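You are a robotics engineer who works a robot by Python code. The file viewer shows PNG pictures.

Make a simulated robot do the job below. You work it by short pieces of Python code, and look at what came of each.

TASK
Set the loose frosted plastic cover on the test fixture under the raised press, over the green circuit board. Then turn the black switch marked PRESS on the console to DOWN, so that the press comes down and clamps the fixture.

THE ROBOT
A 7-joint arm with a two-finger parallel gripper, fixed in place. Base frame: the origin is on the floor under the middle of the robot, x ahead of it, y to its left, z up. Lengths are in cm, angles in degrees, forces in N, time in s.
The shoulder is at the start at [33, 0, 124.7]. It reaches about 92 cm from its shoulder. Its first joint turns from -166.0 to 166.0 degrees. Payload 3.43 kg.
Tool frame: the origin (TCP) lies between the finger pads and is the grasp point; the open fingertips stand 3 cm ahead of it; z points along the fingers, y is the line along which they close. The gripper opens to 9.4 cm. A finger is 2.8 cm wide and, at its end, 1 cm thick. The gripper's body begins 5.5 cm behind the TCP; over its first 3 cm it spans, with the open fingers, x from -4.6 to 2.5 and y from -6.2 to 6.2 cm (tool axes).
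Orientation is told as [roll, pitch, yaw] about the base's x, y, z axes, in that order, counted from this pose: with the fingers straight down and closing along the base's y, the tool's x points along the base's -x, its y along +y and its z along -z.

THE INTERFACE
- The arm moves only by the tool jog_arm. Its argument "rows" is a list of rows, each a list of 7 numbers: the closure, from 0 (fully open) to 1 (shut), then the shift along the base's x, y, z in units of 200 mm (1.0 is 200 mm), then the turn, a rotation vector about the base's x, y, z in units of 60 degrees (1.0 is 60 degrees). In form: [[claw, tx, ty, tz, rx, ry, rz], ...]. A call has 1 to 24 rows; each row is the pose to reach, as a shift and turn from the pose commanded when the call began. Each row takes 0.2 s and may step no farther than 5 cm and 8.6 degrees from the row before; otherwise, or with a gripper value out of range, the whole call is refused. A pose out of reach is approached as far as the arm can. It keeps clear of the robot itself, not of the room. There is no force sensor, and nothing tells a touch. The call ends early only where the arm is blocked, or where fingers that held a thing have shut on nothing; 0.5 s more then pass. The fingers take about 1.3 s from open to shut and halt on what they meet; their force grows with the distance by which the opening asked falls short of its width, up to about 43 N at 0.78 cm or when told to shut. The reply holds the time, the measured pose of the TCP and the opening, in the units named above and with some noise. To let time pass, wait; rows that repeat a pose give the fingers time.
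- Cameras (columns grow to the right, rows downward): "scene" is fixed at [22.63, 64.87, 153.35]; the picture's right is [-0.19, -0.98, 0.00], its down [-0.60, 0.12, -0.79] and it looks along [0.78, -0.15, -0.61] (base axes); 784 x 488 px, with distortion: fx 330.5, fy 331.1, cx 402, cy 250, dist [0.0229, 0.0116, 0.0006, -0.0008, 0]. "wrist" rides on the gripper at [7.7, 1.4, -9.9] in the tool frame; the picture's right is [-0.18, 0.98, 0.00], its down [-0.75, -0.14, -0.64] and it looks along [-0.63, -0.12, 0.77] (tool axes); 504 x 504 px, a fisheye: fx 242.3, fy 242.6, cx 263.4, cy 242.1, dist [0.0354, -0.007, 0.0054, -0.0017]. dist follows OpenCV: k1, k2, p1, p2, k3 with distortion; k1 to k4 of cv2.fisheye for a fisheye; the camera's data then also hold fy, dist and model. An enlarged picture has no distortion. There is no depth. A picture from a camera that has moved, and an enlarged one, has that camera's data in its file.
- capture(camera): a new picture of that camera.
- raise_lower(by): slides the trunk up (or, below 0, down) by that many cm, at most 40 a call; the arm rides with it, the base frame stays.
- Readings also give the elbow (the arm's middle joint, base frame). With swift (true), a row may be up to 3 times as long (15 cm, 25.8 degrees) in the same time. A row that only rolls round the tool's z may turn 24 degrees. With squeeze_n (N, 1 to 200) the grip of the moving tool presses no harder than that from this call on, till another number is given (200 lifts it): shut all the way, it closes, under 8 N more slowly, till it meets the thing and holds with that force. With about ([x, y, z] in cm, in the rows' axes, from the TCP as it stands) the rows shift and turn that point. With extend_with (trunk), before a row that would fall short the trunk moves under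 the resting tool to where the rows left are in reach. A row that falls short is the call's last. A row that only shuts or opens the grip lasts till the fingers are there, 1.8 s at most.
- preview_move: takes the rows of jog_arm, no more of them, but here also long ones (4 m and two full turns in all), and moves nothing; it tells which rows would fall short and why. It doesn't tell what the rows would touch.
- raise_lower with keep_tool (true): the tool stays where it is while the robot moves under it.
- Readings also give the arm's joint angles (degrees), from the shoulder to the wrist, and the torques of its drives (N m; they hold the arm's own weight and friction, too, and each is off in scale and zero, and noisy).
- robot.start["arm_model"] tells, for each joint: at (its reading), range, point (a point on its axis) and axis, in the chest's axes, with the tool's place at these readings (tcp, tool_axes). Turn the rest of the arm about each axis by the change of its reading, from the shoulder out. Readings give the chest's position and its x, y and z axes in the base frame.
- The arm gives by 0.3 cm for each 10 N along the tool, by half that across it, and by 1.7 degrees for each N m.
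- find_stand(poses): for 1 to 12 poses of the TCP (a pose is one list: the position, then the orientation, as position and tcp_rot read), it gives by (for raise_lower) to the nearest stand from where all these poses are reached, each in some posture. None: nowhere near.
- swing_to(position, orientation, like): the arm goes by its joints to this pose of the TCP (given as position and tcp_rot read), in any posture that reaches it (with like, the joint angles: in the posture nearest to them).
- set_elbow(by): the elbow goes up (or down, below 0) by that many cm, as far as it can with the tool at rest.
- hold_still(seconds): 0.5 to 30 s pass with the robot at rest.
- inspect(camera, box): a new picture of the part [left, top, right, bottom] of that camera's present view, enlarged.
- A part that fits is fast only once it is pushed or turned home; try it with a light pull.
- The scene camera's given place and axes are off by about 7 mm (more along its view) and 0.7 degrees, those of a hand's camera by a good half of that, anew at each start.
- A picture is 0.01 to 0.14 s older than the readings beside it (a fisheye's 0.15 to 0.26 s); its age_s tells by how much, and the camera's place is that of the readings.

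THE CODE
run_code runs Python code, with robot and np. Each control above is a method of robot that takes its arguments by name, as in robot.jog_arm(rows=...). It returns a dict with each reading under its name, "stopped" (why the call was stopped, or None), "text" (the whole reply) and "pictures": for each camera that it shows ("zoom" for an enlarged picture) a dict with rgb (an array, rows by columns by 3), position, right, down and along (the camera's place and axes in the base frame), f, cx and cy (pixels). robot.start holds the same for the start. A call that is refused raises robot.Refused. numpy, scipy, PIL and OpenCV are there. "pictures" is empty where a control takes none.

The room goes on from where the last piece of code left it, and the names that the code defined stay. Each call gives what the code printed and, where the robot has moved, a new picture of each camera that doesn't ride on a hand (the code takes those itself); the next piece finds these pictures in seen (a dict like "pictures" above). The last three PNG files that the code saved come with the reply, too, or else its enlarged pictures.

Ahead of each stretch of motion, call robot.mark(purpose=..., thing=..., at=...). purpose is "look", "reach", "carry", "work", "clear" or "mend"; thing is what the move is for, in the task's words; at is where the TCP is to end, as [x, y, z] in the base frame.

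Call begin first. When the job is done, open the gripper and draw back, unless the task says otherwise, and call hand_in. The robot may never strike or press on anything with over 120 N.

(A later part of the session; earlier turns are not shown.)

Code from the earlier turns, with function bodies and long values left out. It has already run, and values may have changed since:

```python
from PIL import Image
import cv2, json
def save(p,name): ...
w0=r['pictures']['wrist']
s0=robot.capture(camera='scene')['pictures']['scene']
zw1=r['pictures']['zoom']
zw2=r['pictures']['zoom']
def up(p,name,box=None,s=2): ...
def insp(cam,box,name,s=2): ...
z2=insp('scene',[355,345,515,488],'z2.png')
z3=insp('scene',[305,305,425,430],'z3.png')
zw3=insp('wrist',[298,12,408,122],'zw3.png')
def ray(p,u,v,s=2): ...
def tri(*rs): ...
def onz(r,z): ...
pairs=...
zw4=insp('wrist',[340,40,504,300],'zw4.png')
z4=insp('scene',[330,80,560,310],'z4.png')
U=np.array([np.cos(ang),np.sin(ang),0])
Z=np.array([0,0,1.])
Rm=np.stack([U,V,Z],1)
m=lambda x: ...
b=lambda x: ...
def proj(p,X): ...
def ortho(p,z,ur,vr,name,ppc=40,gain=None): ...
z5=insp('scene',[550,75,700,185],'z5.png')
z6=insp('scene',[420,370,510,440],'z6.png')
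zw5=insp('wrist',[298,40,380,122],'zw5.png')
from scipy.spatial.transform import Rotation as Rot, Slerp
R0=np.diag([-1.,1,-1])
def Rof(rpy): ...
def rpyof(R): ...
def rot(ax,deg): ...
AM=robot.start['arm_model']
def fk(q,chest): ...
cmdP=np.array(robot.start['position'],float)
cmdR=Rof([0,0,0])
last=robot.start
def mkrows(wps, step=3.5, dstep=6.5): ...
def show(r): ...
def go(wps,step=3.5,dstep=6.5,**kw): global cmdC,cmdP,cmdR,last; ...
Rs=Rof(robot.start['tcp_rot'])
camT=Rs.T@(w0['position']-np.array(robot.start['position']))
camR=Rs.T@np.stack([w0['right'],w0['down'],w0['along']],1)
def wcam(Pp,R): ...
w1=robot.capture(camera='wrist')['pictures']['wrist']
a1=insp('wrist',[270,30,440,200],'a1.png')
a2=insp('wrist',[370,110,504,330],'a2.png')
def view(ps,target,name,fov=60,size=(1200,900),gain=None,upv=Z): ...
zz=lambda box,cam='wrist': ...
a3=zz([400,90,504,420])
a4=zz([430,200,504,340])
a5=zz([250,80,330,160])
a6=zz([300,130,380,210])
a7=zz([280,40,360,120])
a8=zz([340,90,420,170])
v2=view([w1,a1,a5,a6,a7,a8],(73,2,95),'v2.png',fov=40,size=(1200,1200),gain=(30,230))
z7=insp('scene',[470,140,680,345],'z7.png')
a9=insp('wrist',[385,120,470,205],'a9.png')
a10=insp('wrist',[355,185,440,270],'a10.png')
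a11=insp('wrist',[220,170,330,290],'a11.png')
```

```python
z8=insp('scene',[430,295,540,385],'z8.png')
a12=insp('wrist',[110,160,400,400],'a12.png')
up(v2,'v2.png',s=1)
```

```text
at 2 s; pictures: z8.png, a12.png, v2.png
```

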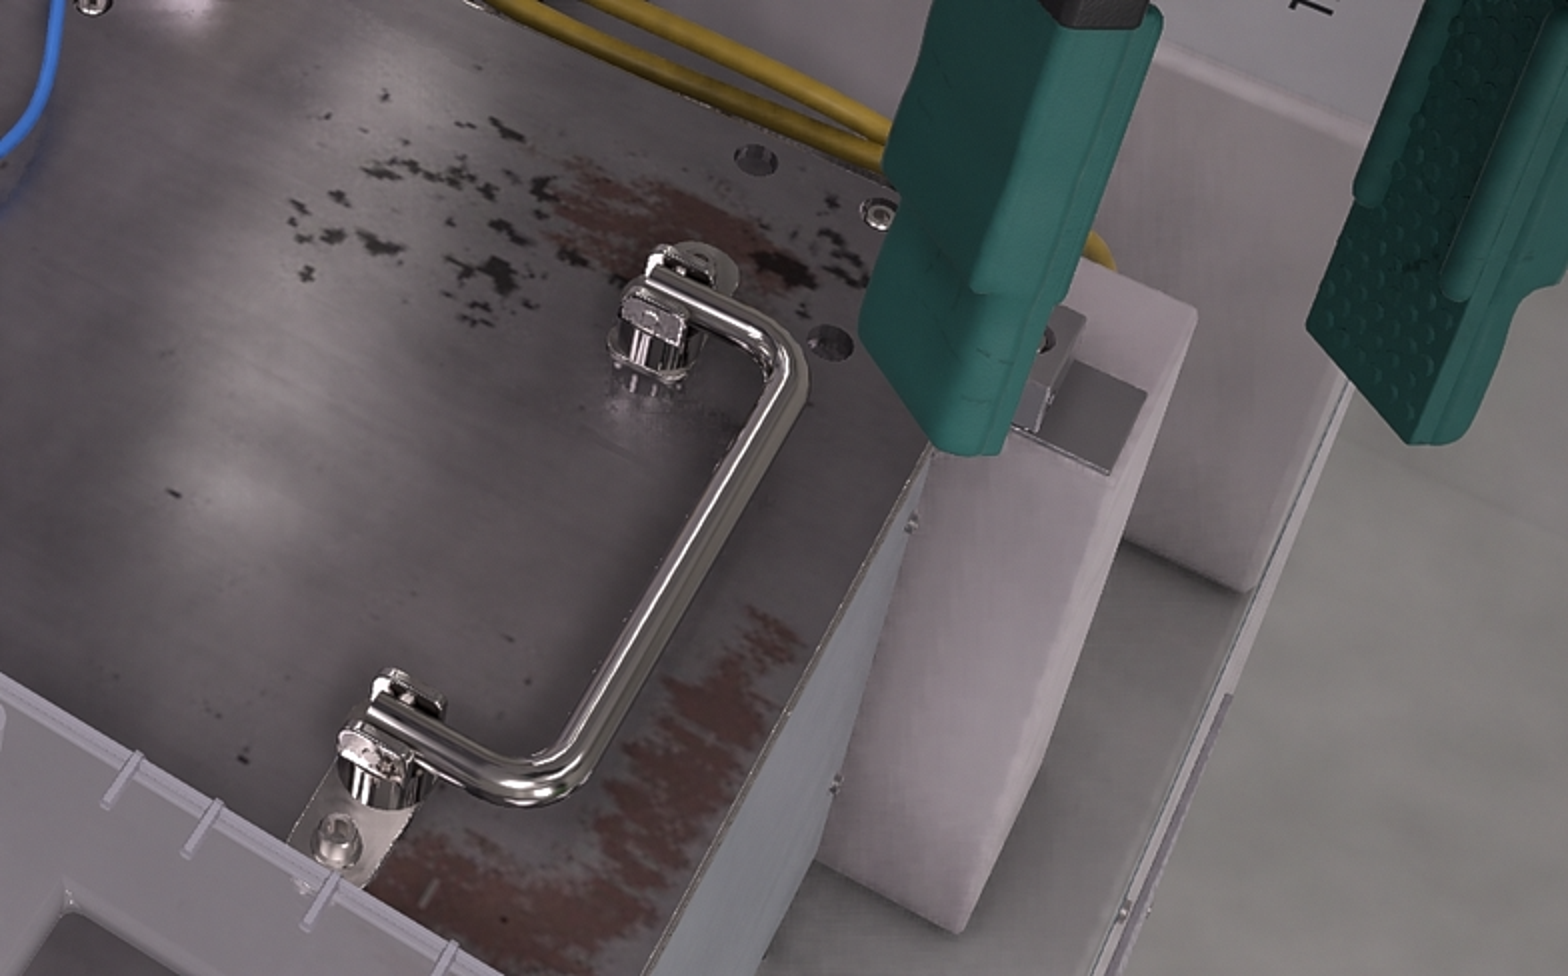

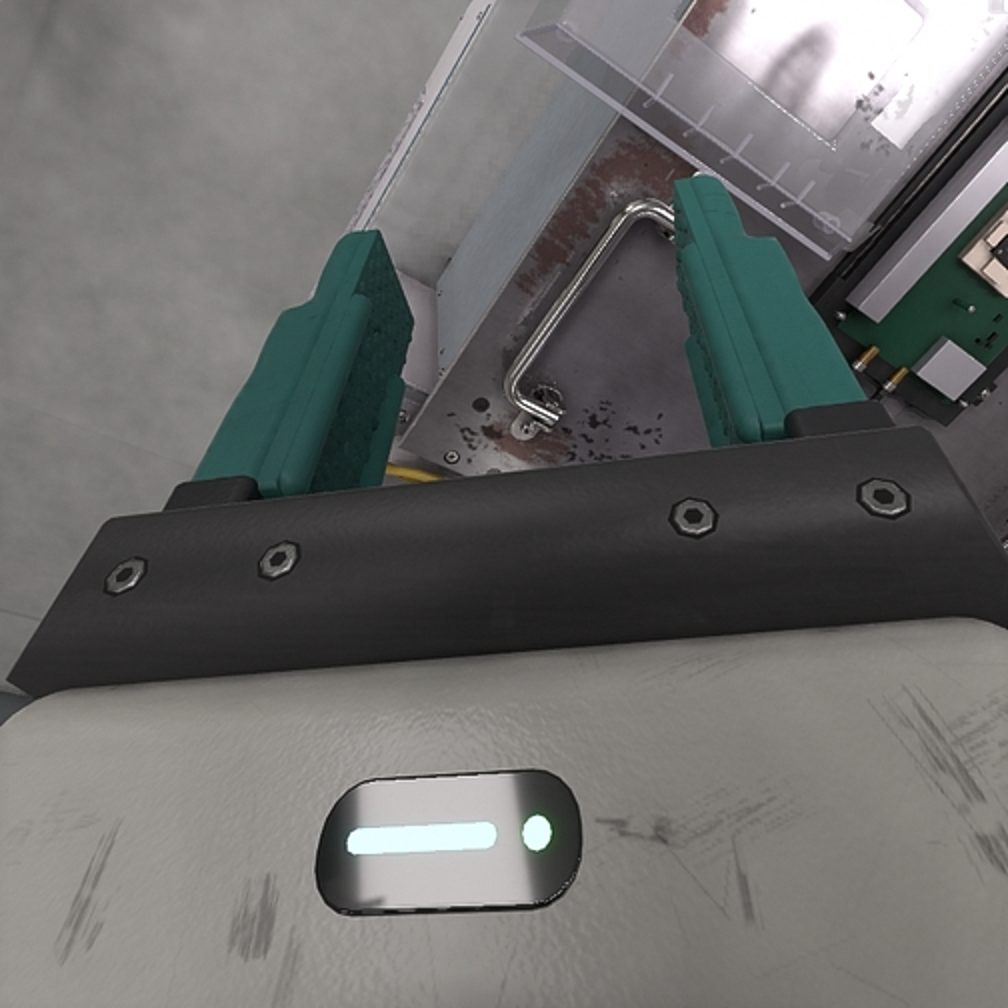

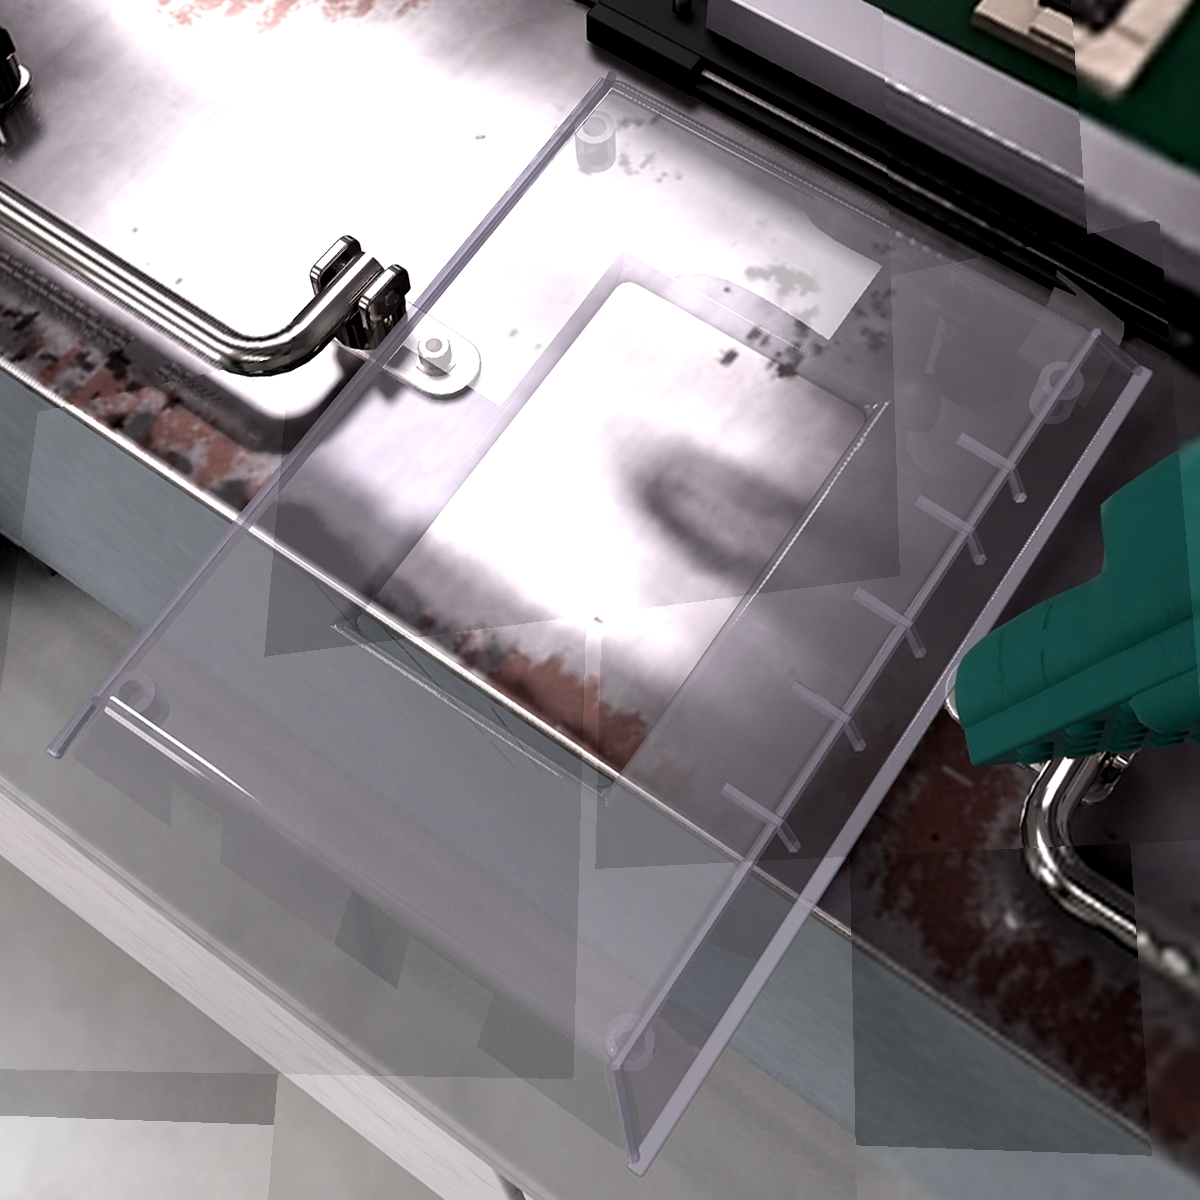

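```python
from scipy.optimize import least_squares
from scipy.sparse import lil_matrix
def axes(p): 
    A=np.stack([p['right'],p['down'],p['along']],1);u_,s_,vt=np.linalg.svd(A);return u_@vt
ST={}
def addst(name,w):
    A=axes(w);R=A@camR.T;ST[name]=dict(pic=w,R=R,P=np.array(w['position'])-R@camT)
R1=Rof(last['tcp_rot']);print(camT,R1.T@(w1['position']-np.array(last['position'])))
camT=(camT+R1.T@(w1['position']-np.array(last['position']))+np.array([7.7,1.4,-9.9]))/3
camR=Rot.from_matrix([Rs.T@axes(w0),R1.T@axes(w1)]).mean().as_matrix()
addst('0',w0);addst('1',w1)
OB=[] # (point, cam 'S' or station, dir in cam, station of the hand (for tool points), sigma)
def ob(pt,pic,u,v,s=2,hand=None,px=2.0):
    o,d=ray(pic,u,v,s)
    if np.linalg.norm(o-s0['position'])<0.1: c='S';A=axes(s0)
    else:
        c=min(ST,key=lambda k:np.linalg.norm(ST[k]['pic']['position']-o))
        A=axes(pic) if np.dot(pic['along'],ST[c]['pic']['along'])>0.9999 and np.dot(pic['right'],ST[c]['pic']['right'])>0.9999 else axes(ST[c]['pic'])
    sg=max(np.linalg.norm(ray(pic,u+px,v,s)[1]-d),np.linalg.norm(ray(pic,u,v+px,s)[1]-d),0.0005)
    OB.append((pt,c,A.T@d,hand,sg))
for k,(a,c) in pairs.items():
    if k.startswith('win') or k in('cv_FL','pinFL','pinFR'): continue
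    px=4 if k[:2] in('cv','bo') or k[0].isupper() else 2
    ob(k,*a,px=px);ob(k,*c,px=px)
for k,l in {'postL':[(a9,444,795),(a10,926,148)],'postR':[(a10,571,516)],'boltFL':[(a9,496,354)],'barFL':[(a9,428,497)],'barBL':[(a9,470,546)],'barFR':[(a10,209,517)],'barBR':[(a10,274,560)],
'chipdot':[(a9,254,927),(a10,663,330)],'sockFL':[(a10,723,155)],'sockFR':[(a10,540,354)],'sockBL':[(a10,866,291),(zw1,469,631)],'sockBR':[(a10,685,478),(zw1,379,717)],
'hboltL':[(a9,46,142)],'cv_BL':[(a9,353,369)],'cv_BR':[(a10,113,359)],'bossBL':[(a9,283,350)],'bossBR':[(a10,120,242)],
'boltBL':[(a9,647,842),(zw1,637,608)],'boltBR':[(a10,617,789),(zw1,337,872)],
'canL1':[(a9,599,673),(zw1,606,485)],'canL2':[(a9,604,830),(zw1,604,592)],'canR1':[(a10,618,705),(zw1,338,823)],'canR2':[(a10,515,809),(zw1,287,869)],
'rj1':[(a9,630,456),(zw1,622,334),(z3,526,733)],'rj2':[(a9,582,590),(zw1,591,424),(z3,532,626)],'rj3':[(a9,543,544),(zw1,567,391),(z3,585,664)],
'baseBL':[(a9,750,722),(zw1,714,527)],'baseBR':[(a10,490,892),(zw1,277,915)],'baseFL':[(a9,445,336),(zw1,537,256),(z3,667,868)],
'brdFL':[(a9,454,453),(z3,636,768)],'brdFR':[(a10,141,572),(zw1,143,744)],
'sp1':[(a9,316,191),(zw1,471,158),(z2,311,608)],'sp2':[(a9,874,36),(zw1,851,50)],'sp3':[(a11,722,32),(z8,504,919),(zw5,337,736)],'sp4':[(z6,424,624),(zw5,566,423),(a1,270,731)],
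'sp5':[(a11,767,803),(z8,306,273)],'hole1':[(a11,217,767),(z8,830,343)],'scr1':[(a11,127,927),(z8,879,213),(zw2,652,98)],'sp6':[(a11,643,380),(z8,509,638)],
'tape':[(a9,582,315),(zw1,636,243),(z3,492,904)],
'pinFL':[(a9,441,461),(zw1,519,338),(z3,668,749)],'pinFR':[(a10,158,541),(zw1,148,728),(z3,1064,270)],'pinBL':[(a9,697,769),(zw1,667,554)],'pinBR':[(a10,551,821),(zw1,303,879)],
'prR':[(zw1,457,795),(a2,455,708)],'prL':[(zw1,738,548),(a2,693,503)],
'hclip':[(z8,651,318),(a11,449,762)],'hbolt2':[(a11,358,845),(zw2,775,55)],
}.items():
    for a in l: ob(k,*a,px=3 if k[:2] in('pi','pr','hc','cv') else 2)
for k,a in {'cv_FR':(637,1172),'bossFL':(136,692),'cv_FLin':(108,703)}.items(): ob(k,v2,*a,s=1,px=5)
ob('bossFR',v2,630,1036,s=1,px=4);ob('bossFR',z6,1101,531)
ob('cv_FL',v2,52,755,s=1,px=5);ob('cv_FL',zw3,394,236,px=4);ob('cv_FL',z2,1003,977,px=8)
# tool points
for k,(sa,sb,wa) in {'t_s1':((762,155),(550,708),(884,497)),'t_s2':((897,149),(603,709),(693,516)),'t_s3':((1216,136),(727,711),(279,560)),'t_s4':((1343,132),None,(125,576)),'t_led':(None,(678,639),(537,832))}.items():
    if sa: ob(k,z5,*sa,hand='0')
    if sb: ob(k,z7,*sb,hand='1')
    ob(k,a12,*wa,hand='1')
ob('t_fA1',z8,1412,444,hand='1',px=4);ob('t_fA1',a12,379,230,hand='1',px=3);ob('t_fB1',z8,1306,327,hand='1',px=4);ob('t_fB1',a12,414,320,hand='1',px=4)
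ob('t_fC1',z8,1001,454,hand='1',px=4);ob('t_fC1',a11,807,83,hand='1',px=5)
ob('t_fA0',z5,978,835,hand='0',px=4);ob('t_fB0',z5,838,760,hand='0',px=4);ob('t_fC0',z5,371,885,hand='0',px=4)
PRI={'t_fA1':([1.35,-3.29,3],0.1),'t_fB1':([-1.35,-3.29,3],0.1),'t_fC1':([1.35,3.29,3],0.1),'t_fA0':([1.35,-4.7,3],0.1),'t_fB0':([-1.35,-4.7,3],0.1),'t_fC0':([1.35,4.7,3],0.1)}
LEV=[['sp1','sp2','sp3','sp4','sp5','sp6','hole1'],['TEST','RESET','CLEAR','LOWER','TF','TR'],['barFL','barBL','barFR','barBR'],['boltFL','boltFR','boltBL','boltBR'],['pinFL','pinFR','pinBL','pinBR']]
X={}
rv=lambda v: Rot.from_rotvec(np.radians(v)).as_matrix()
def ba(verbose=True):
    global CAL
    names=sorted({o[0] for o in OB});sts=list(ST);n0=12+6*len(sts);idx={k:i for i,k in enumerate(names)}
    def cams(x):
        C={'S':(s0['position']+x[0:3],axes(s0)@rv(x[3:6]))};H={}
        for i,k in enumerate(sts):
            d=x[12+6*i:18+6*i];R=rv(d[3:])@ST[k]['R'];p=ST[k]['P']+d[:3];H[k]=(p,R)
            C[k]=(p+R@(camT+x[6:9]),R@camR@rv(x[9:12]))
        return C,H
    x0=np.zeros(n0+3*len(names));C,H=cams(x0)
    for k in names:
        if k in X: v=X[k]
        elif k in PRI: v=PRI[k][0]
        elif k.startswith('t_'): v=[2,0,-7]
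        else: v=tri(*[(C[o[1]][0],C[o[1]][1]@o[2]) for o in OB if o[0]==k])[0]
        x0[n0+3*idx[k]:n0+3*idx[k]+3]=v
    pi=np.array([idx[o[0]] for o in OB]);D=np.array([o[2] for o in OB]);SG=np.array([o[4] for o in OB])
    def res(x):
        C,H=cams(x);Q=x[n0:].reshape(-1,3);W=Q[pi].copy()
        for j,o in enumerate(OB):
            if o[3] is not None: W[j]=H[o[3]][0]+H[o[3]][1]@W[j]
        O=np.array([C[o[1]][0] for o in OB]);A=np.array([C[o[1]][1] for o in OB])
        d=np.einsum('nij,ni->nj',A,W-O);d/=np.linalg.norm(d,axis=1)[:,None]
        r=[((d-D)/SG[:,None]).ravel(),x[0:3]/0.6,x[3:6]/0.5,x[6:9]/0.3,x[9:12]/0.3,x[12:n0]/np.tile([.04]*3+[.08]*3,len(sts))]
        for k,(v,s) in PRI.items(): r.append((Q[idx[k]]-v)/s)
        for l in LEV: z=Q[[idx[k] for k in l],2];r.append((z-z.mean())/0.03)
        return np.concatenate(r)
    s=least_squares(res,x0,loss='soft_l1',max_nfev=30);x=s.x
    for k in names: X[k]=x[n0+3*idx[k]:n0+3*idx[k]+3]
    C,H=cams(x);CAL=dict(C=C,H=H,x=x[:12]);e=np.linalg.norm(res(x)[:3*len(OB)].reshape(-1,3),axis=1)
    sd=np.sqrt(np.diag(np.linalg.pinv(s.jac.T@s.jac)))
    print('scene',x[:6],'wrist',x[6:12],'sd',sd[6:12],'rms',np.sqrt((e**2).mean()));print(x[12:n0].reshape(-1,6))
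    print([(OB[j][0],OB[j][1],round(e[j],1)) for j in np.argsort(-e)[:6]])
    if verbose:
        for k in names: print(k,X[k] if k.startswith('t_') else m(X[k]),sd[n0+3*idx[k]:n0+3*idx[k]+3])
ba()
```

```text
[ 7.62  1.55 -9.95] [ 7.67  1.56 -9.97]
scene [ 0.61  0.2   0.4  -0.37  0.28  0.02] wrist [-0.08  0.02 -0.05  0.01  0.06 -0.22] sd [0.11 0.09 0.1  0.14 0.19 0.2 ] rms 0.9277254980005122
[[-0.    0.    0.    0.04 -0.02  0.02]
 [ 0.02 -0.03 -0.15 -0.05  0.01 -0.  ]]
[('t_s4', 'S', np.float64(7.7)), ('t_led', 'S', np.float64(3.3)), ('barFR', '0', np.float64(2.5)), ('rj1', '0', np.float64(2.2)), ('t_fA1', '1', np.float64(2.0)), ('cv_BL', 'S', np.float64(2.0))]
CLEAR [ 71.14 -52.1   90.75] [0.52 0.4  0.6 ]
LOWER [ 71.14 -61.35  90.75] [0.6  0.47 0.6 ]
MAINmark [ 93.33 -43.53  92.91] [0.76 0.31 0.74]
PRESSmark [ 82.69 -43.6   92.74] [0.62 0.32 0.7 ]
RESET [ 76.2  -47.48  90.75] [0.52 0.34 0.6 ]
TEST [ 71.11 -42.89  90.75] [0.45 0.33 0.6 ]
TF [ 81.97 -52.23  90.75] [0.6  0.35 0.6 ]
TR [ 81.99 -61.48  90.75] [0.68 0.41 0.6 ]
barBL [88.6   8.66 96.3 ] [0.19 0.24 0.4 ]
barBR [88.6  -5.74 96.32] [0.22 0.19 0.4 ]
barFL [86.89  8.64 96.31] [0.18 0.23 0.4 ]
barFR [86.93 -5.78 96.31] [0.21 0.18 0.4 ]
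baseBL [99.78 11.26 95.09] [0.26 0.42 0.49]
baseBR [99.73 -8.37 95.17] [0.37 0.32 0.49]
baseFL [85.66 11.32 94.94] [0.18 0.24 0.42]
boltBL [100.59   8.29  94.78] [0.25 0.34 0.43]
boltBR [100.62  -5.37  94.78] [0.3  0.28 0.43]
boltFL [87.1  11.91 94.77] [0.19 0.27 0.43]
boltFR [87.14 -8.96 94.78] [0.26 0.2  0.43]
bossBL [82.04  8.52 96.06] [0.16 0.22 0.42]
bossBR [82.26 -3.26 95.95] [0.19 0.18 0.43]
bossFL [65.94  8.11 95.06] [0.16 0.15 0.43]
bossFR [66.16 -3.57 94.94] [0.13 0.12 0.41]
brdFL [87.63 10.06 95.18] [0.19 0.25 0.42]
brdFR [87.6  -7.18 95.25] [0.28 0.24 0.5 ]
canL1 [94.12  9.12 95.99] [0.23 0.37 0.48]
canL2 [97.99  7.35 95.81] [0.26 0.4  0.48]
canR1 [97.48 -4.21 96.  ] [0.32 0.32 0.48]
canR2 [97.43 -6.78 96.07] [0.34 0.31 0.48]
chipdot [91.86  0.88 95.99] [0.22 0.23 0.41]
cv_BL [83.97  9.51 95.46] [0.18 0.26 0.45]
cv_BR [84.23 -4.64 95.12] [0.21 0.19 0.45]
cv_FL [64.21  9.14 93.92] [0.17 0.17 0.48]
cv_FLin [65.39  7.94 96.04] [0.15 0.15 0.41]
cv_FR [64.51 -4.95 93.76] [0.14 0.13 0.46]
cv_FRin [65.51 -3.73 95.95] [0.17 0.16 0.48]
hbolt2 [ 76.15 -21.88  94.53] [0.27 0.14 0.47]
hboltL [75.95  8.51 94.71] [0.15 0.18 0.41]
hboltR [76.   -5.62 94.76] [0.17 0.13 0.43]
hclip [ 76.11 -19.05  95.57] [0.25 0.13 0.44]
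hole1 [ 73.08 -21.88  94.05] [0.22 0.14 0.41]
pinBL [98.82  9.53 95.71] [0.24 0.33 0.41]
pinBR [98.8  -6.59 95.71] [0.29 0.26 0.41]
pinFL [87.07  9.51 95.71] [0.19 0.24 0.41]
pinFR [87.03 -6.59 95.71] [0.22 0.18 0.41]
postL [92.82  5.24 96.42] [0.21 0.26 0.41]
postR [92.82 -2.28 96.41] [0.23 0.23 0.41]
prL [ 90.27   5.69 109.3 ] [0.22 0.35 0.37]
prR [ 90.32  -2.87 109.34] [0.27 0.32 0.39]
rj1 [89.54 11.37 96.81] [0.19 0.27 0.41]
rj2 [91.22  9.4  96.76] [0.2  0.27 0.41]
rj3 [89.57  9.39 96.74] [0.19 0.26 0.41]
scr1 [ 73.59 -25.97  93.83] [0.27 0.16 0.45]
sockBL [94.86  3.45 95.76] [0.26 0.35 0.48]
sockBR [94.94 -0.54 95.72] [0.28 0.33 0.48]
sockFL [90.6   3.47 95.57] [0.2  0.24 0.42]
sockFR [90.6  -0.51 95.59] [0.21 0.22 0.42]
sp1 [81.65 11.63 94.07] [0.17 0.22 0.41]
sp2 [89.54 20.28 94.06] [0.21 0.31 0.41]
sp3 [72.92 -6.15 94.07] [0.14 0.12 0.41]
sp4 [72.88  1.89 94.06] [0.14 0.14 0.41]
sp5 [ 83.04 -17.36  94.06] [0.24 0.14 0.41]
sp6 [ 75.44 -11.57  94.06] [0.17 0.12 0.41]
t_fA0 [ 1.38 -4.71  3.03] [0.08 0.09 0.07]
t_fA1 [ 1.31 -3.39  3.01] [0.09 0.09 0.08]
t_fB0 [-1.32 -4.71  3.04] [0.09 0.09 0.07]
t_fB1 [-1.36 -3.33  3.03] [0.08 0.08 0.08]
t_fC0 [1.31 4.74 2.99] [0.09 0.09 0.07]
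t_fC1 [1.13 3.26 3.11] [0.11 0.08 0.11]
t_led [ 2.06  0.47 -8.68] [0.26 0.1  0.12]
t_s1 [ 2.27  3.78 -6.34] [0.11 0.09 0.09]
t_s2 [ 2.31  2.02 -6.35] [0.11 0.09 0.09]
t_s3 [ 2.41 -2.15 -6.38] [0.14 0.13 0.1 ]
t_s4 [ 2.79 -3.47 -6.63] [0.36 0.41 0.26]
tape [88.69 13.87 94.1 ] [0.19 0.27 0.43]
at 2 s; pictures: none, as the robot has not moved
```

```python
_ls=least_squares
import scipy.optimize as so
def least_squares(f,x0,**k):
    s=so.least_squares(f,x0,max_nfev=20)
    return so.least_squares(f,s.x,loss='soft_l1',f_scale=3,max_nfev=15)
ba()
```

```text
scene [ 0.7   0.28  0.19 -0.21  0.49 -0.05] wrist [ 0.12  0.11 -0.18  0.07  0.23 -0.21] sd [0.08 0.08 0.07 0.13 0.18 0.17] rms 0.5044087008087268
[[-0.01  0.   -0.01  0.02 -0.02 -0.  ]
 [ 0.   -0.    0.   -0.01  0.02  0.02]]
[('barFR', '0', np.float64(2.0)), ('cv_BL', 'S', np.float64(1.9)), ('rj1', '0', np.float64(1.6)), ('chipdot', '0', np.float64(1.5)), ('sockFL', '0', np.float64(1.3)), ('cv_BL', '1', np.float64(1.3))]
CLEAR [ 70.84 -50.65  92.26] [0.33 0.28 0.33]
LOWER [ 70.83 -59.66  92.26] [0.37 0.32 0.33]
MAINmark [ 92.51 -42.24  94.39] [0.53 0.25 0.51]
PRESSmark [ 82.16 -42.43  94.1 ] [0.46 0.27 0.5 ]
RESET [ 75.79 -46.14  92.26] [0.32 0.25 0.33]
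TEST [ 70.83 -41.67  92.26] [0.28 0.24 0.33]
TF [ 81.42 -50.78  92.26] [0.37 0.26 0.33]
TR [ 81.42 -59.8   92.26] [0.41 0.31 0.33]
barBL [88.15  8.75 97.17] [0.15 0.11 0.15]
barBR [88.15 -5.45 97.18] [0.14 0.11 0.15]
barFL [86.47  8.73 97.17] [0.14 0.11 0.15]
barFR [86.49 -5.48 97.17] [0.14 0.11 0.15]
baseBL [99.44 11.47 95.76] [0.21 0.29 0.28]
baseBR [99.43 -8.02 95.8 ] [0.27 0.24 0.29]
baseFL [85.26 11.36 95.83] [0.14 0.11 0.16]
boltBL [100.12   8.46  95.58] [0.19 0.18 0.18]
boltBR [100.13  -5.05  95.58] [0.19 0.17 0.18]
boltFL [86.74 12.   95.58] [0.15 0.13 0.17]
boltFR [86.75 -8.67 95.58] [0.18 0.14 0.18]
bossBL [81.7  8.6 96.9] [0.13 0.13 0.18]
bossBR [81.9  -3.01 96.81] [0.14 0.13 0.2 ]
bossFL [65.86  8.2  95.87] [0.12 0.11 0.2 ]
bossFR [66.08 -3.32 95.73] [0.1  0.09 0.17]
brdFL [87.19 10.13 96.07] [0.15 0.12 0.16]
brdFR [87.35 -6.86 95.89] [0.21 0.2  0.32]
canL1 [93.83  9.33 96.64] [0.18 0.26 0.27]
canL2 [97.68  7.58 96.47] [0.2  0.27 0.28]
canR1 [97.18 -3.9  96.63] [0.24 0.24 0.28]
canR2 [97.13 -6.46 96.7 ] [0.25 0.23 0.28]
chipdot [91.35  1.08 96.86] [0.15 0.12 0.16]
cv_BL [83.6   9.58 96.32] [0.14 0.14 0.19]
cv_BR [83.83 -4.36 96.01] [0.15 0.13 0.22]
cv_FL [64.14  9.21 94.76] [0.13 0.14 0.28]
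cv_FLin [65.31  8.03 96.82] [0.11 0.11 0.19]
cv_FR [64.45 -4.68 94.61] [0.11 0.11 0.25]
cv_FRin [65.43 -3.45 96.79] [0.15 0.13 0.3 ]
hbolt2 [ 76.01 -21.44  95.14] [0.2  0.12 0.29]
hboltL [75.71  8.6  95.54] [0.12 0.1  0.15]
hboltR [75.77 -5.33 95.61] [0.14 0.1  0.21]
hclip [ 75.81 -18.48  96.54] [0.18 0.11 0.23]
hole1 [ 72.87 -21.32  94.95] [0.13 0.11 0.15]
pinBL [98.3   9.66 96.56] [0.18 0.18 0.16]
pinBR [98.25 -6.26 96.55] [0.19 0.17 0.16]
pinFL [86.66  9.59 96.56] [0.15 0.12 0.16]
pinFR [86.62 -6.29 96.55] [0.15 0.11 0.16]
postL [92.29  5.37 97.3 ] [0.15 0.12 0.16]
postR [92.3  -2.03 97.29] [0.15 0.12 0.16]
prL [ 90.01   5.9  109.8 ] [0.17 0.26 0.24]
prR [ 90.09  -2.6  109.81] [0.21 0.25 0.26]
rj1 [89.07 11.41 97.68] [0.15 0.12 0.16]
rj2 [90.72  9.48 97.64] [0.15 0.12 0.16]
rj3 [89.1   9.47 97.61] [0.15 0.12 0.16]
scr1 [ 73.36 -25.34  94.76] [0.16 0.13 0.2 ]
sockBL [94.56  3.69 96.42] [0.2  0.25 0.27]
sockBR [94.65 -0.26 96.37] [0.21 0.24 0.28]
sockFL [90.11  3.63 96.46] [0.15 0.12 0.16]
sockFR [90.11 -0.29 96.47] [0.15 0.12 0.16]
sp1 [81.32 11.67 94.95] [0.13 0.11 0.15]
sp2 [89.1  20.25 94.95] [0.17 0.16 0.15]
sp3 [72.72 -5.86 94.95] [0.1  0.09 0.14]
sp4 [72.7   2.08 94.95] [0.11 0.09 0.14]
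sp5 [ 82.67 -16.88  94.95] [0.15 0.11 0.15]
sp6 [ 75.2  -11.19  94.95] [0.11 0.09 0.15]
t_fA0 [ 1.38 -4.72  3.01] [0.08 0.08 0.07]
t_fA1 [ 1.36 -3.36  2.99] [0.07 0.07 0.07]
t_fB0 [-1.32 -4.72  3.01] [0.08 0.08 0.07]
t_fB1 [-1.33 -3.33  3.01] [0.08 0.07 0.07]
t_fC0 [1.31 4.74 2.99] [0.08 0.08 0.07]
t_fC1 [1.32 3.38 2.99] [0.07 0.07 0.07]
t_led [ 2.49  0.62 -8.86] [0.14 0.08 0.07]
t_s1 [ 2.39  3.92 -6.39] [0.08 0.07 0.06]
t_s2 [ 2.39  2.14 -6.38] [0.08 0.07 0.06]
t_s3 [ 2.38 -2.19 -6.36] [0.1  0.1  0.07]
t_s4 [ 2.34 -4.03 -6.32] [0.12 0.13 0.08]
tape [88.22 13.87 95.05] [0.15 0.12 0.17]
at 2 s; pictures: none, as the robot has not moved
```

```python
def cor(p):
    o=np.array(p['position']);q=dict(p);A=axes(p)
    if np.linalg.norm(o-s0['position'])<0.1: pos,An=CAL['C']['S'];A0=axes(s0)
    else:
        k=min(ST,key=lambda k:np.linalg.norm(ST[k]['pic']['position']-o))
        if np.linalg.norm(ST[k]['pic']['position']-o)<0.15 and k in CAL['C']: pos,An=CAL['C'][k];A0=axes(ST[k]['pic'])
        else:
            R=A@camR.T;pos=o+R@CAL['x'][6:9];A0=A;An=A@rv(CAL['x'][9:12])
    A=An@A0.T@A;q.update(position=pos,right=A[:,0],down=A[:,1],along=A[:,2]);return q
def cray(p,u,v,s=2): return ray(cor(p),u,v,s)
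# cover frame: x = final back (+u), y = final left (+v), z up; origin centre of skirt bottom
mod={'bossBL':(5.8,-7.95,1.0),'bossBR':(-5.8,-7.95,1.0),'bossFL':(5.8,7.95,1.0),'bossFR':(-5.8,7.95,1.0),'cv_BL':(6.95,-9.75,0),'cv_BR':(-6.95,-9.75,0),'cv_FL':(6.95,9.75,0),'cv_FR':(-6.95,9.75,0)}
def fitpose(mod,w=None):
    A=np.array(list(mod.values()),float);B=np.array([X[k] for k in mod]);r,_=Rot.align_vectors(B-B.mean(0),A-A.mean(0),weights=w);R=r.as_matrix();return B.mean(0)-R@A.mean(0),R
Pc,Rc=fitpose(mod,[2,2,2,2,1,1,1,1]);print(m(Pc),Rm.T@Rc*100)
for k in list(mod)+['cv_FLin','cv_FRin']: print(k,Rc.T@(X[k]-Pc))
for k,l in {'winBR':[(z6,141,129),(zw5,668,688),(v2,866,410,1)],'winBL':[(z2,559,411),(zw5,864,442),(v2,626,279,1)],'winFR':[(z6,783,523),(zw5,417,425),(v2,605,786,1)],'winFL':[(z6,580,938),(zw5,612,143),(v2,356,622,1)],
 'owBR':[(z6,135,92),(zw5,673,707),(v2,888,402,1)],'owFL':[(z6,590,958),(zw5,612,118),(v2,333,627,1)],'owFR':[(z6,813,515),(zw5,403,429),(v2,605,803,1)],
 'rib1in':[(z6,763,343),(zw5,397,543),(v2,725,790,1)],'rib1c':[(z6,801,268),(zw5,365,587),(v2,779,820,1)]}.items():
    x,e=tri(*[cray(*a) for a in l]);print(k,Rc.T@(x-Pc),round(e,2))
for k,l in {'hend':[(z8,643,283),(a11,450,815)],'hbend':[(z8,793,360),(a11,312,735)],'hbend2':[(z8,540,785),(a11,700,165)]}.items():
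    x,e=tri(*[cray(*a) for a in l]);print(k,m(x),round(e,2))
def orthof(p,P0,R_,z,xr,yr,ppc=50,gain=None):
    p=cor(p);us=np.arange(xr[1],xr[0],-1/ppc);vs=np.arange(yr[1],yr[0],-1/ppc)
    G=np.stack(list(np.meshgrid(us,vs,indexing='ij'))+[np.full((len(us),len(vs)),z)],-1)
    uv=proj(p,G@R_.T+P0).astype(np.float32)
    im=cv2.remap(np.asarray(p['rgb']).astype(np.uint8),uv[...,0],uv[...,1],cv2.INTER_CUBIC)
    if gain: im=np.clip((im.astype(float)-gain[0])*255/(gain[1]-gain[0]),0,255).astype(np.uint8)
    for u in range(int(np.ceil(xr[0])),int(xr[1])+1):
        y=int(round((xr[1]-u)*ppc));cv2.line(im,(0,y),(10,y),(255,255,0),1);cv2.putText(im,str(u),(12,y+4),0,0.4,(255,255,0),1)
    for v in range(int(np.ceil(yr[0])),int(yr[1])+1):
        x=int(round((yr[1]-v)*ppc));cv2.line(im,(x,0),(x,10),(255,255,0),1);cv2.putText(im,str(v),(x-8,22),0,0.4,(255,255,0),1)
    return im
Image.fromarray(orthof(z2,Pc,Rc,2.1,(-8,8),(-11,11),gain=(70,170))).save('o1.png')
Image.fromarray(orthof(v2,Pc,Rc,2.1,(-8,8),(-11,11))).save('o2.png')
a13=zz([455,215,504,300]);a14=zz([470,170,504,290])
v3=view([a3,a14,a4,a13],(88,2,115),'v3.png',fov=36,gain=(0,180))
```

```text
[73.98  2.53 95.38] [[ -2.04 -99.73  -7.06]
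 [ 99.97  -1.96  -1.28]
 [  1.13  -7.09  99.74]]
bossBL [ 5.92 -7.93  0.9 ]
bossBR [-5.69 -7.89  0.94]
bossFL [5.84 7.95 0.99]
bossFR [-5.69  7.97  0.98]
cv_BL [ 6.86 -9.79  0.17]
cv_BR [-7.09 -9.74  0.02]
cv_FL [ 6.87  9.73 -0.01]
cv_FR [-7.03  9.7   0.  ]
cv_FLin [5.69 8.43 1.98]
cv_FRin [-5.79  8.54  2.09]
winBR [-2.92 -4.57  1.92] 0.14
winBL [ 2.8  -4.52  1.92] 0.07
winFR [-2.93  4.64  1.97] 0.07
winFL [2.81 4.62 1.98] 0.15
owBR [-3.19 -4.87  2.14] 0.19
owFL [3.03 4.91 2.14] 0.06
owFR [-3.16  4.91  2.1 ] 0.06
rib1in [-4.8   3.48  2.12] 0.04
rib1c [-5.9   3.49  2.3 ] 0.06
hend [ 76.4  -19.35  96.5 ] 0.17
hbend [ 73.1  -18.96  96.84] 0.3
hbend2 [73.07 -7.63 96.53] 0.03
at 2 s; pictures: o1.png, o2.png, v3.png
```

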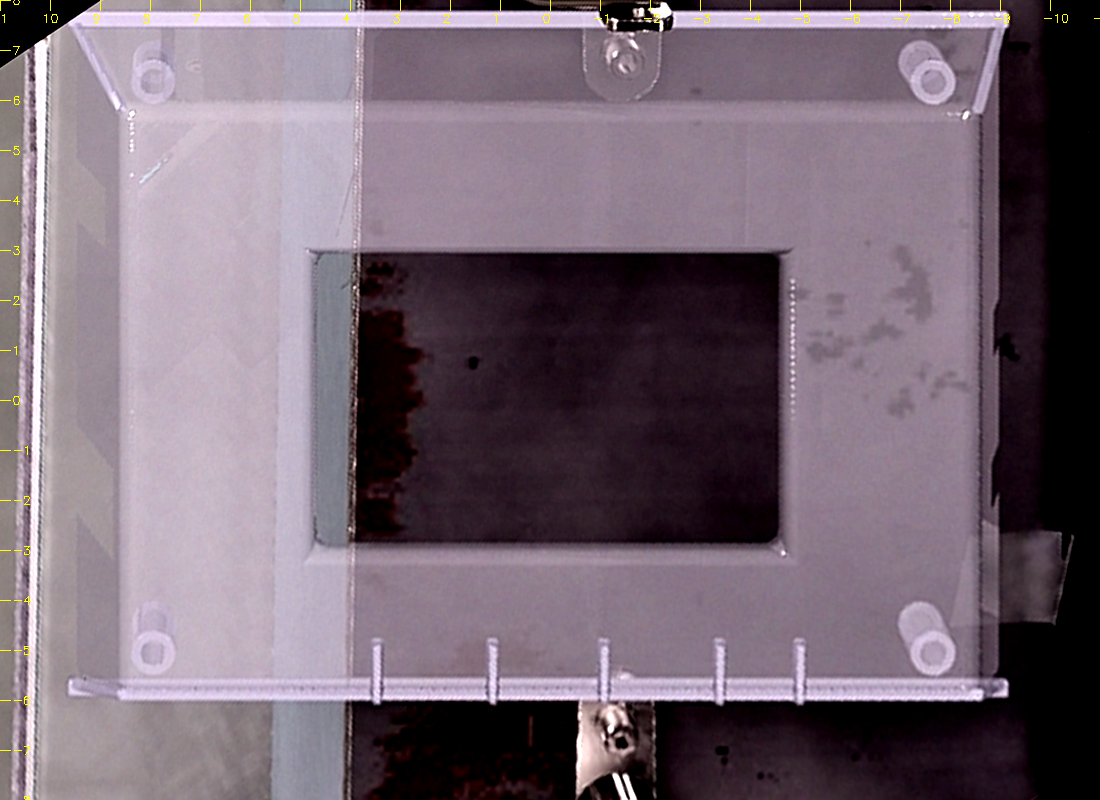

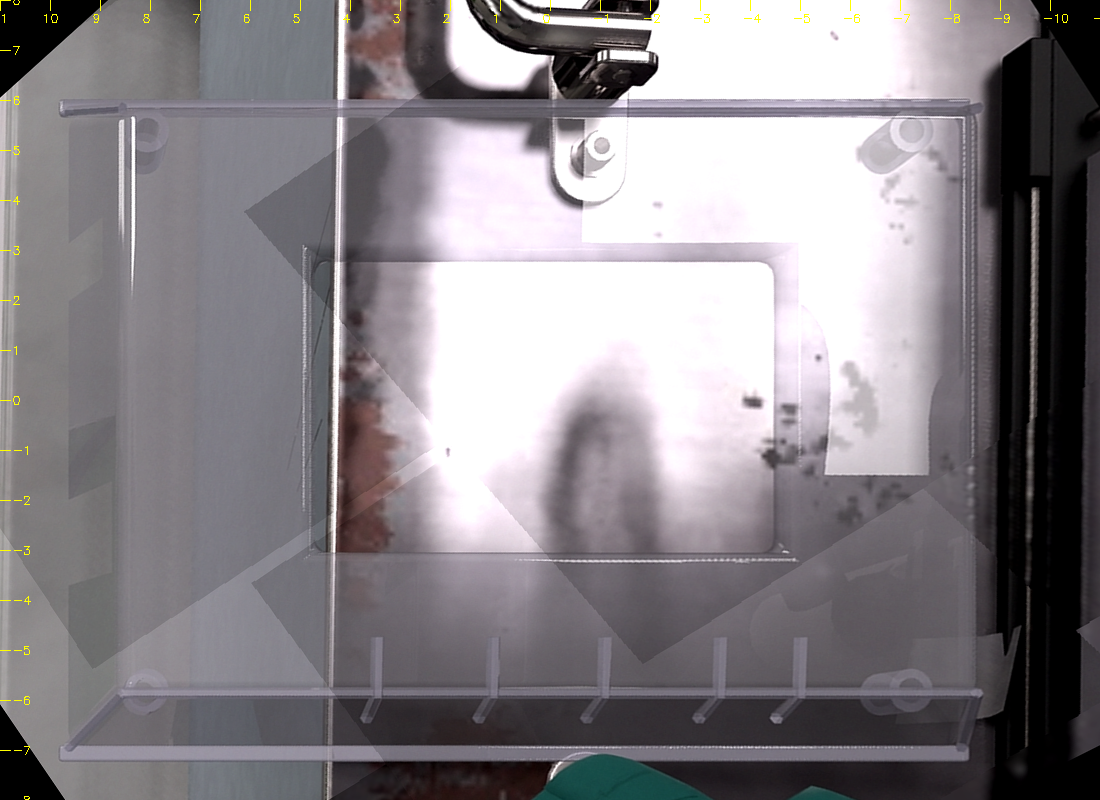

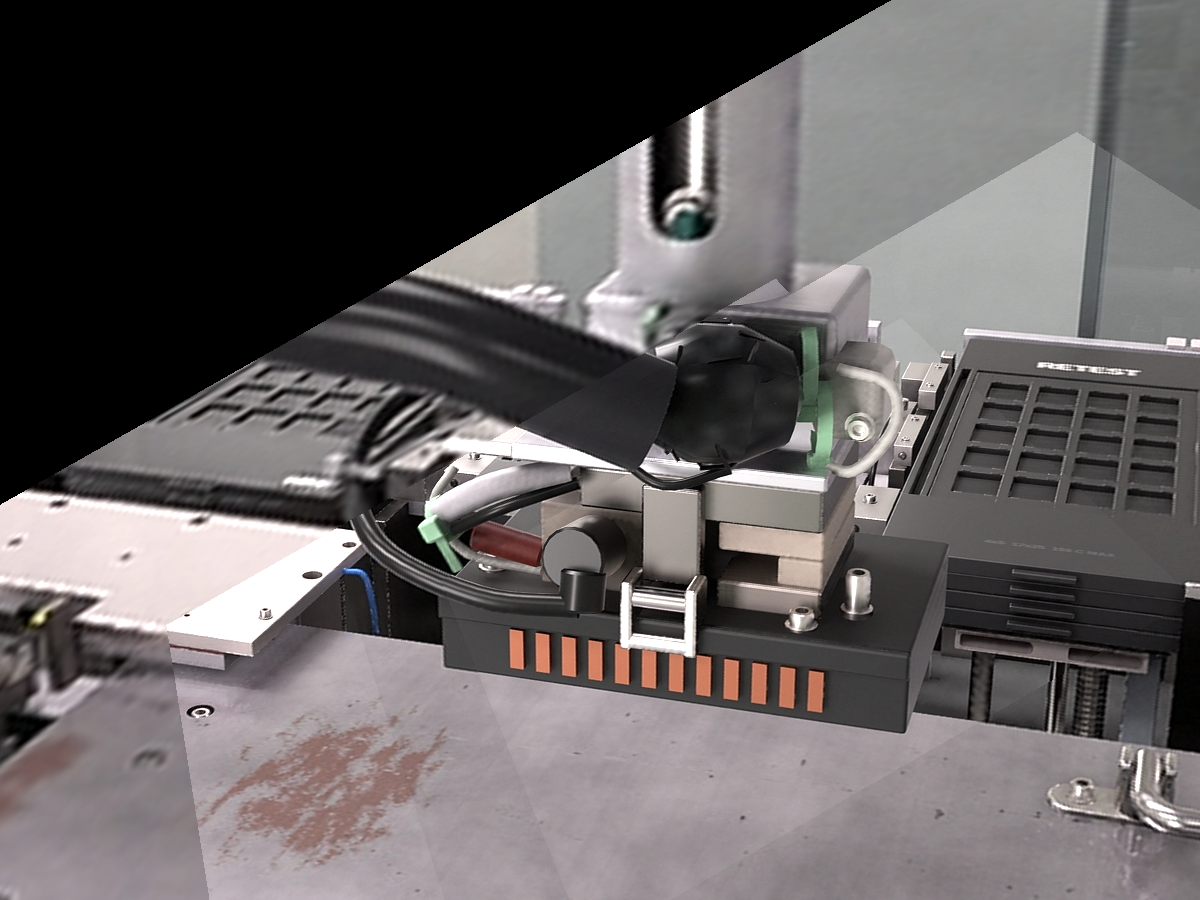

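```python
TH=48
def graspT(th,x0,h0):
    t=np.radians(th);Rg=np.array([[-np.cos(t),0,-np.sin(t)],[0,1,0],[np.sin(t),0,-np.cos(t)]]).T
    return np.array([x0,0,h0])-Rg@np.array([1.4,0,3]),Rg
Pg,Rg=graspT(TH,-1.12,0.8)
Pf=b((92.35,1.67,95.8));Rf=Rm.copy()
def ax6(q):
    R=np.eye(3)
    for i in range(5): R=R@rot(AM['axis'][i],q[i]-AM['at'][i])
    return R@np.array(AM['axis'][5])
q1=np.array(last['joint angles']);ch=np.array(last['chest position'])
pts,_=fk(q1,ch);print(m(pts[5]),m(ax6(q1)))
for t in(-12,-10,-8,-6,-4,4,6,8,10,12):print(t,proj(cor(z7),pts[5]+t*ax6(q1))*2)
def ik(q,p,R):
    q=q.copy()
    for it in range(6):
        f=lambda q:(lambda a:np.r_[a[0][-1]-p,20*Rot.from_matrix(a[1]@R.T).as_rotvec()])(fk(q,ch))
        e=f(q);J=np.stack([(f(q+0.01*np.eye(7)[i])-e)/0.01 for i in range(7)],1);q-=np.linalg.pinv(J)@e
    return q
def sim(wps,q,every=3):
    rows=mkrows(wps)
    for i,r in enumerate(rows):
        p=cmdP+20*np.array(r[1:4]);R=rv(60*np.array(r[4:]))@cmdR;q=ik(q,p,R)
        if i%every==0 or i==len(rows)-1:
            pts,_=fk(q,ch);print(i,q.round(),'elb',m(pts[3]).round(),'wr',m(pts[5]).round(1),'ax',m(ax6(q)))
    return q
Ppre=Pc+Rc@(Pg+[-1.5,0,4]);Rpre=Rc@Rg
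Rmid=Slerp([0,1],Rot.from_matrix([cmdR,Rpre]))(0.55).as_matrix();print(m(Rmid[:,2]))
Rmid=rot(U,36)@rot(Z,72)@R0
wps=[(b((67,-5.5,106.5)),Rmid,0.33),(Ppre,Rpre,0.37)]
print(m(Ppre),len(mkrows(wps,dstep=8)))
full=wps+[(Pc+Rc@Pg,Rpre,0.37),(Pc+Rc@Pg+3*Z,Rpre,0.37),(Pf+Rf@Pg+3*Z-12*U,Rf@Rg,0.37),(Pf+Rf@Pg+2.5*Z,Rf@Rg,0.37)]
sim(full,q1)
print(robot.preview_move(rows=mkrows(full,step=12,dstep=20))['text'])
```

```text
[ 65.56 -15.27 133.87] [-0.63 -0.75 -0.2 ]
-12 [420.72 192.75]
-10 [487.62 198.02]
-8 [552.23 203.11]
-6 [614.67 208.03]
-4 [675.05 212.79]
4 [897.87 230.36]
6 [949.33 234.41]
8 [999.24 238.35]
10 [1047.67  242.16]
12 [1094.7   245.87]
[ 0.22  0.54 -0.81]
[ 73.51  -1.48 103.16] 19
0 [-110.  103.   86.  105.  -90. -100.   -1.] elb [ 42.   8. 133.] wr [ 65.3 -15.5 133. ] ax [-0.63 -0.74 -0.23]
3 [-109.  103.   89.  107.  -84. -100.  -20.] elb [ 42.   8. 133.] wr [ 64.9 -16.1 130.5] ax [-0.65 -0.69 -0.31]
6 [-108.  102.   92.  108.  -79. -101.  -39.] elb [ 43.   7. 133.] wr [ 65.2 -16.8 127.8] ax [-0.67 -0.64 -0.38]
9 [-105.  101.   95.  106.  -74. -104.  -58.] elb [ 45.   7. 132.] wr [ 66.1 -17.3 125. ] ax [-0.68 -0.61 -0.42]
12 [-104.   99.   97.  104.  -70. -106.  -75.] elb [ 46.   6. 130.] wr [ 67.3 -17.5 122.6] ax [-0.67 -0.59 -0.45]
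15 [-102.   97.   98.  102.  -64. -107.  -91.] elb [ 46.   6. 129.] wr [ 68.5 -17.3 120.9] ax [-0.64 -0.57 -0.52]
18 [-101.   95.   98.   98.  -58. -108. -107.] elb [ 47.   5. 127.] wr [ 70.1 -17.1 119.1] ax [-0.61 -0.55 -0.57]
21 [ -99.   92.   98.   94.  -52. -110. -122.] elb [ 48.   5. 126.] wr [ 72.1 -17.  117.3] ax [-0.56 -0.54 -0.63]
24 [ -98.   88.  100.   90.  -47. -107. -127.] elb [ 48.   4. 123.] wr [ 73.1 -15.3 112.7] ax [-0.55 -0.54 -0.64]
27 [-102.   92.  100.   97.  -47. -102. -119.] elb [ 47.   6. 126.] wr [ 70.5 -14.7 115.7] ax [-0.55 -0.48 -0.69]
30 [-107.   95.  101.  104.  -44.  -89. -108.] elb [ 44.   8. 127.] wr [ 67.  -12.6 115.7] ax [-0.55 -0.4  -0.73]
33 [-114.   97.  102.  108.  -42.  -73.  -96.] elb [ 40.  10. 128.] wr [ 64.3  -9.2 115.8] ax [-0.53 -0.38 -0.76]
36 [-119.   99.  104.  107.  -44.  -53.  -80.] elb [ 37.  11. 130.] wr [ 62.7  -4.9 116. ] ax [-0.52 -0.43 -0.74]
39 [-120.  104.  111.  101.  -57.  -29.  -58.] elb [ 36.  11. 133.] wr [ 62.4  -0.  116.3] ax [-0.51 -0.59 -0.63]
42 [-109.  108.  125.   85.  -86.  -13.  -33.] elb [ 42.   8. 134.] wr [ 68.7   1.7 116.1] ax [-0.37 -0.84 -0.41]
44 [-104.  100.  121.   71. -101.  -17.  -13.] elb [ 45.   7. 130.] wr [ 74.7   1.7 115.9] ax [-0.15 -0.97 -0.17]
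every row is in reach
at 2 s; pictures: scene
```

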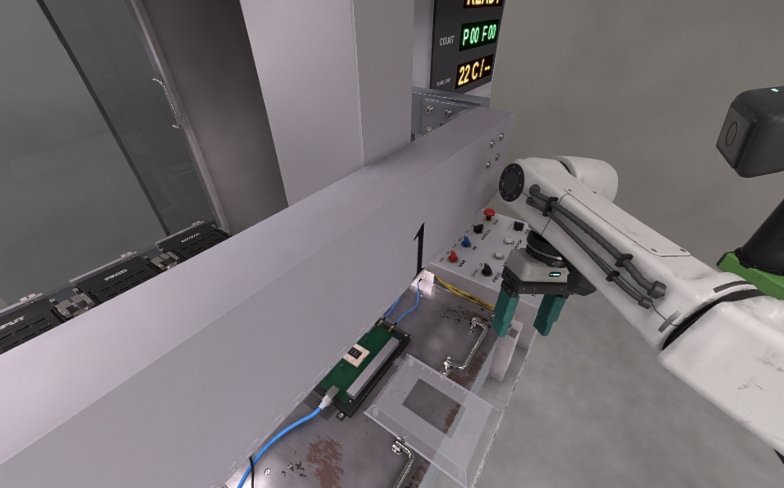

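```python
for k,(a,c) in {'1BL':((z4,650,846),(zw4,775,440)),'1BR':((z4,695,800),(zw4,687,513)),'1T':((z4,697,604),(zw4,980,477))}.items():
    x,e=tri(cray(*a),cray(*c));print(k,m(x),e)
def onu(r,u):
    o,d=r;return m(o+d*(u-o@U)/(d@U))
ub=m(x)[0]
print(onu(cray(z3,607,412),ub),onu(cray(z3,560,390),ub),onu(cray(zw1,300,955),ub),onu(cray(z4,1016,465),ub),onu(cray(z4,1079,138),ub))
def beamclear(q):
    pts,_=fk(q,ch);a=ax6(q);e1=np.cross(a,Z);e1/=np.linalg.norm(e1);e2=np.cross(a,e1);t=np.linspace(0,6.28,24)[:,None]
    S=m(np.concatenate([pts[5]+l*a+r*(np.cos(t)*e1+np.sin(t)*e2) for l,r in((-10,3.3),(-7,4.5),(0,4.8),(6,4.5))]))
    return np.hypot(np.maximum(ub-S[:,0],0),np.maximum(126.5-S[:,2],0)).min()
def sim(wps,q,every=3,**k):
    rows=mkrows(wps,**k);cl=[]
    for i,r in enumerate(rows):
        p=cmdP+20*np.array(r[1:4]);R=rv(60*np.array(r[4:]))@cmdR;q=ik(q,p,R);cl.append(beamclear(q))
        if i%every==0 or i==len(rows)-1:
            pts,_=fk(q,ch);print(i,q.round(),'wr',m(pts[5]).round(1),'cam',m(p+R@camT).round(1),'tips',min((p+R@[sx,sy,3])[2] for sx in(-1.4,1.4) for sy in(-4.3,4.3)).round(1))
    print(np.round(cl,1));return q
Ppre=Pc+Rc@(Pg+[-1.0,0,3.2])
wps=[(b((63.5,-5.5,106.5)),rot(U,36)@rot(Z,66)@R0,0.33),(b((67,-2.3,103.0)),rot(Rpre[:,2],22)@Rpre,0.36),(Ppre,Rpre,0.37)]
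_=sim(wps+[(Pc+Rc@Pg,Rpre,0.37)],q1,dstep=8)
```

```text
1BL [ 77.02   5.48 127.41] 0.0026347635180460336
1BR [ 77.08   2.99 127.26] 0.0060042852094320765
1T [ 77.     3.64 134.23] 0.03865592552140721
[ 77.    17.71 127.  ] [ 77.    18.32 128.15] [ 77.    -9.61 127.02] [ 77.   -21.94 127.24] [ 77.   -21.48 139.9 ]
0 [-110.  103.   86.  106.  -90. -100.   -2.] wr [ 64.8 -15.5 132.8] cam [ 59.9  -6.8 124.3] tips 109.0
3 [-110.  103.   90.  110.  -83. -100.  -27.] wr [ 63.5 -16.4 129.3] cam [ 57.1  -8.7 120.8] tips 106.1
6 [-109.  102.   94.  112.  -76. -103.  -52.] wr [ 63.2 -17.2 125.6] cam [ 55.8 -11.  116.7] tips 103.3
9 [-107.  100.   98.  111.  -70. -107.  -75.] wr [ 63.7 -17.6 122.2] cam [ 56.4 -12.9 112.3] tips 100.9
12 [-105.   97.   99.  110.  -63. -109.  -95.] wr [ 64.6 -17.7 119.5] cam [ 59.  -13.9 108.2] tips 99.8
15 [-103.   94.  101.  106.  -55. -113. -114.] wr [ 66.3 -17.7 116.5] cam [ 62.9 -14.2 104.4] tips 99.1
18 [ -98.   90.   97.   92.  -49. -111. -126.] wr [ 72.9 -16.4 115.9] cam [ 72.2 -13.5 103.1] tips 99.0
19 [ -99.   87.   99.   90.  -46. -108. -126.] wr [ 73.1 -15.3 112.7] cam [ 72.4 -12.5  99.9] tips 95.9
[3.2 3.7 4.1 4.3 4.4 4.5 4.4 4.2 4.  4.  4.  3.9 4.  4.  4.1 4.3 3.  2.1
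 1.6 4.8]
at 2 s; pictures: none, as the robot has not moved
```

```python
Ppre=Pc+Rc@(Pg+[-0.8,0,2.7])
wps=[(b((63.5,-5.5,106.5)),rot(U,36)@rot(Z,66)@R0,0.33),(b((67.3,-2.0,102.8)),rot(U,-3)@rot(Rpre[:,2],22)@Rpre,0.36),(Ppre,Rpre,0.37)]
pv=robot.preview_move(rows=mkrows(wps,dstep=8))['text'];print(pv)
if 'every row' in pv:
    robot.mark(purpose='reach',thing='frosted plastic cover',at=list(map(float,Pc+Rc@Pg)))
    r=go(wps,dstep=8)
    w2=robot.capture(camera='wrist')['pictures']['wrist'];up(w2,'w2.png');addst('2',w2)
    b1=insp('wrist',[100,40,420,300],'b1.png')
    z9=insp('scene',[370,240,600,440],'z9.png')
```

```text
every row is in reach
stopped None t 6.9 m [ 73.73  -1.03 101.8 ] rot [-6.0, -48.6, 140.5] w 6.03 
 q [-97.0, 93.0, 101.7, 90.8, -53.1, -107.3, -129.0] tau [-0.09, 21.8, -8.36, -2.75, -0.12, -0.4, -0.01] elbow m [ 49.2    3.73 125.76] chest [33.01, 0.02, 124.8]
 err [ 0.15 -0.27 -0.07] [0.1  0.1  0.18]
at 7 s; pictures: scene, w2.png, b1.png, z9.png
```

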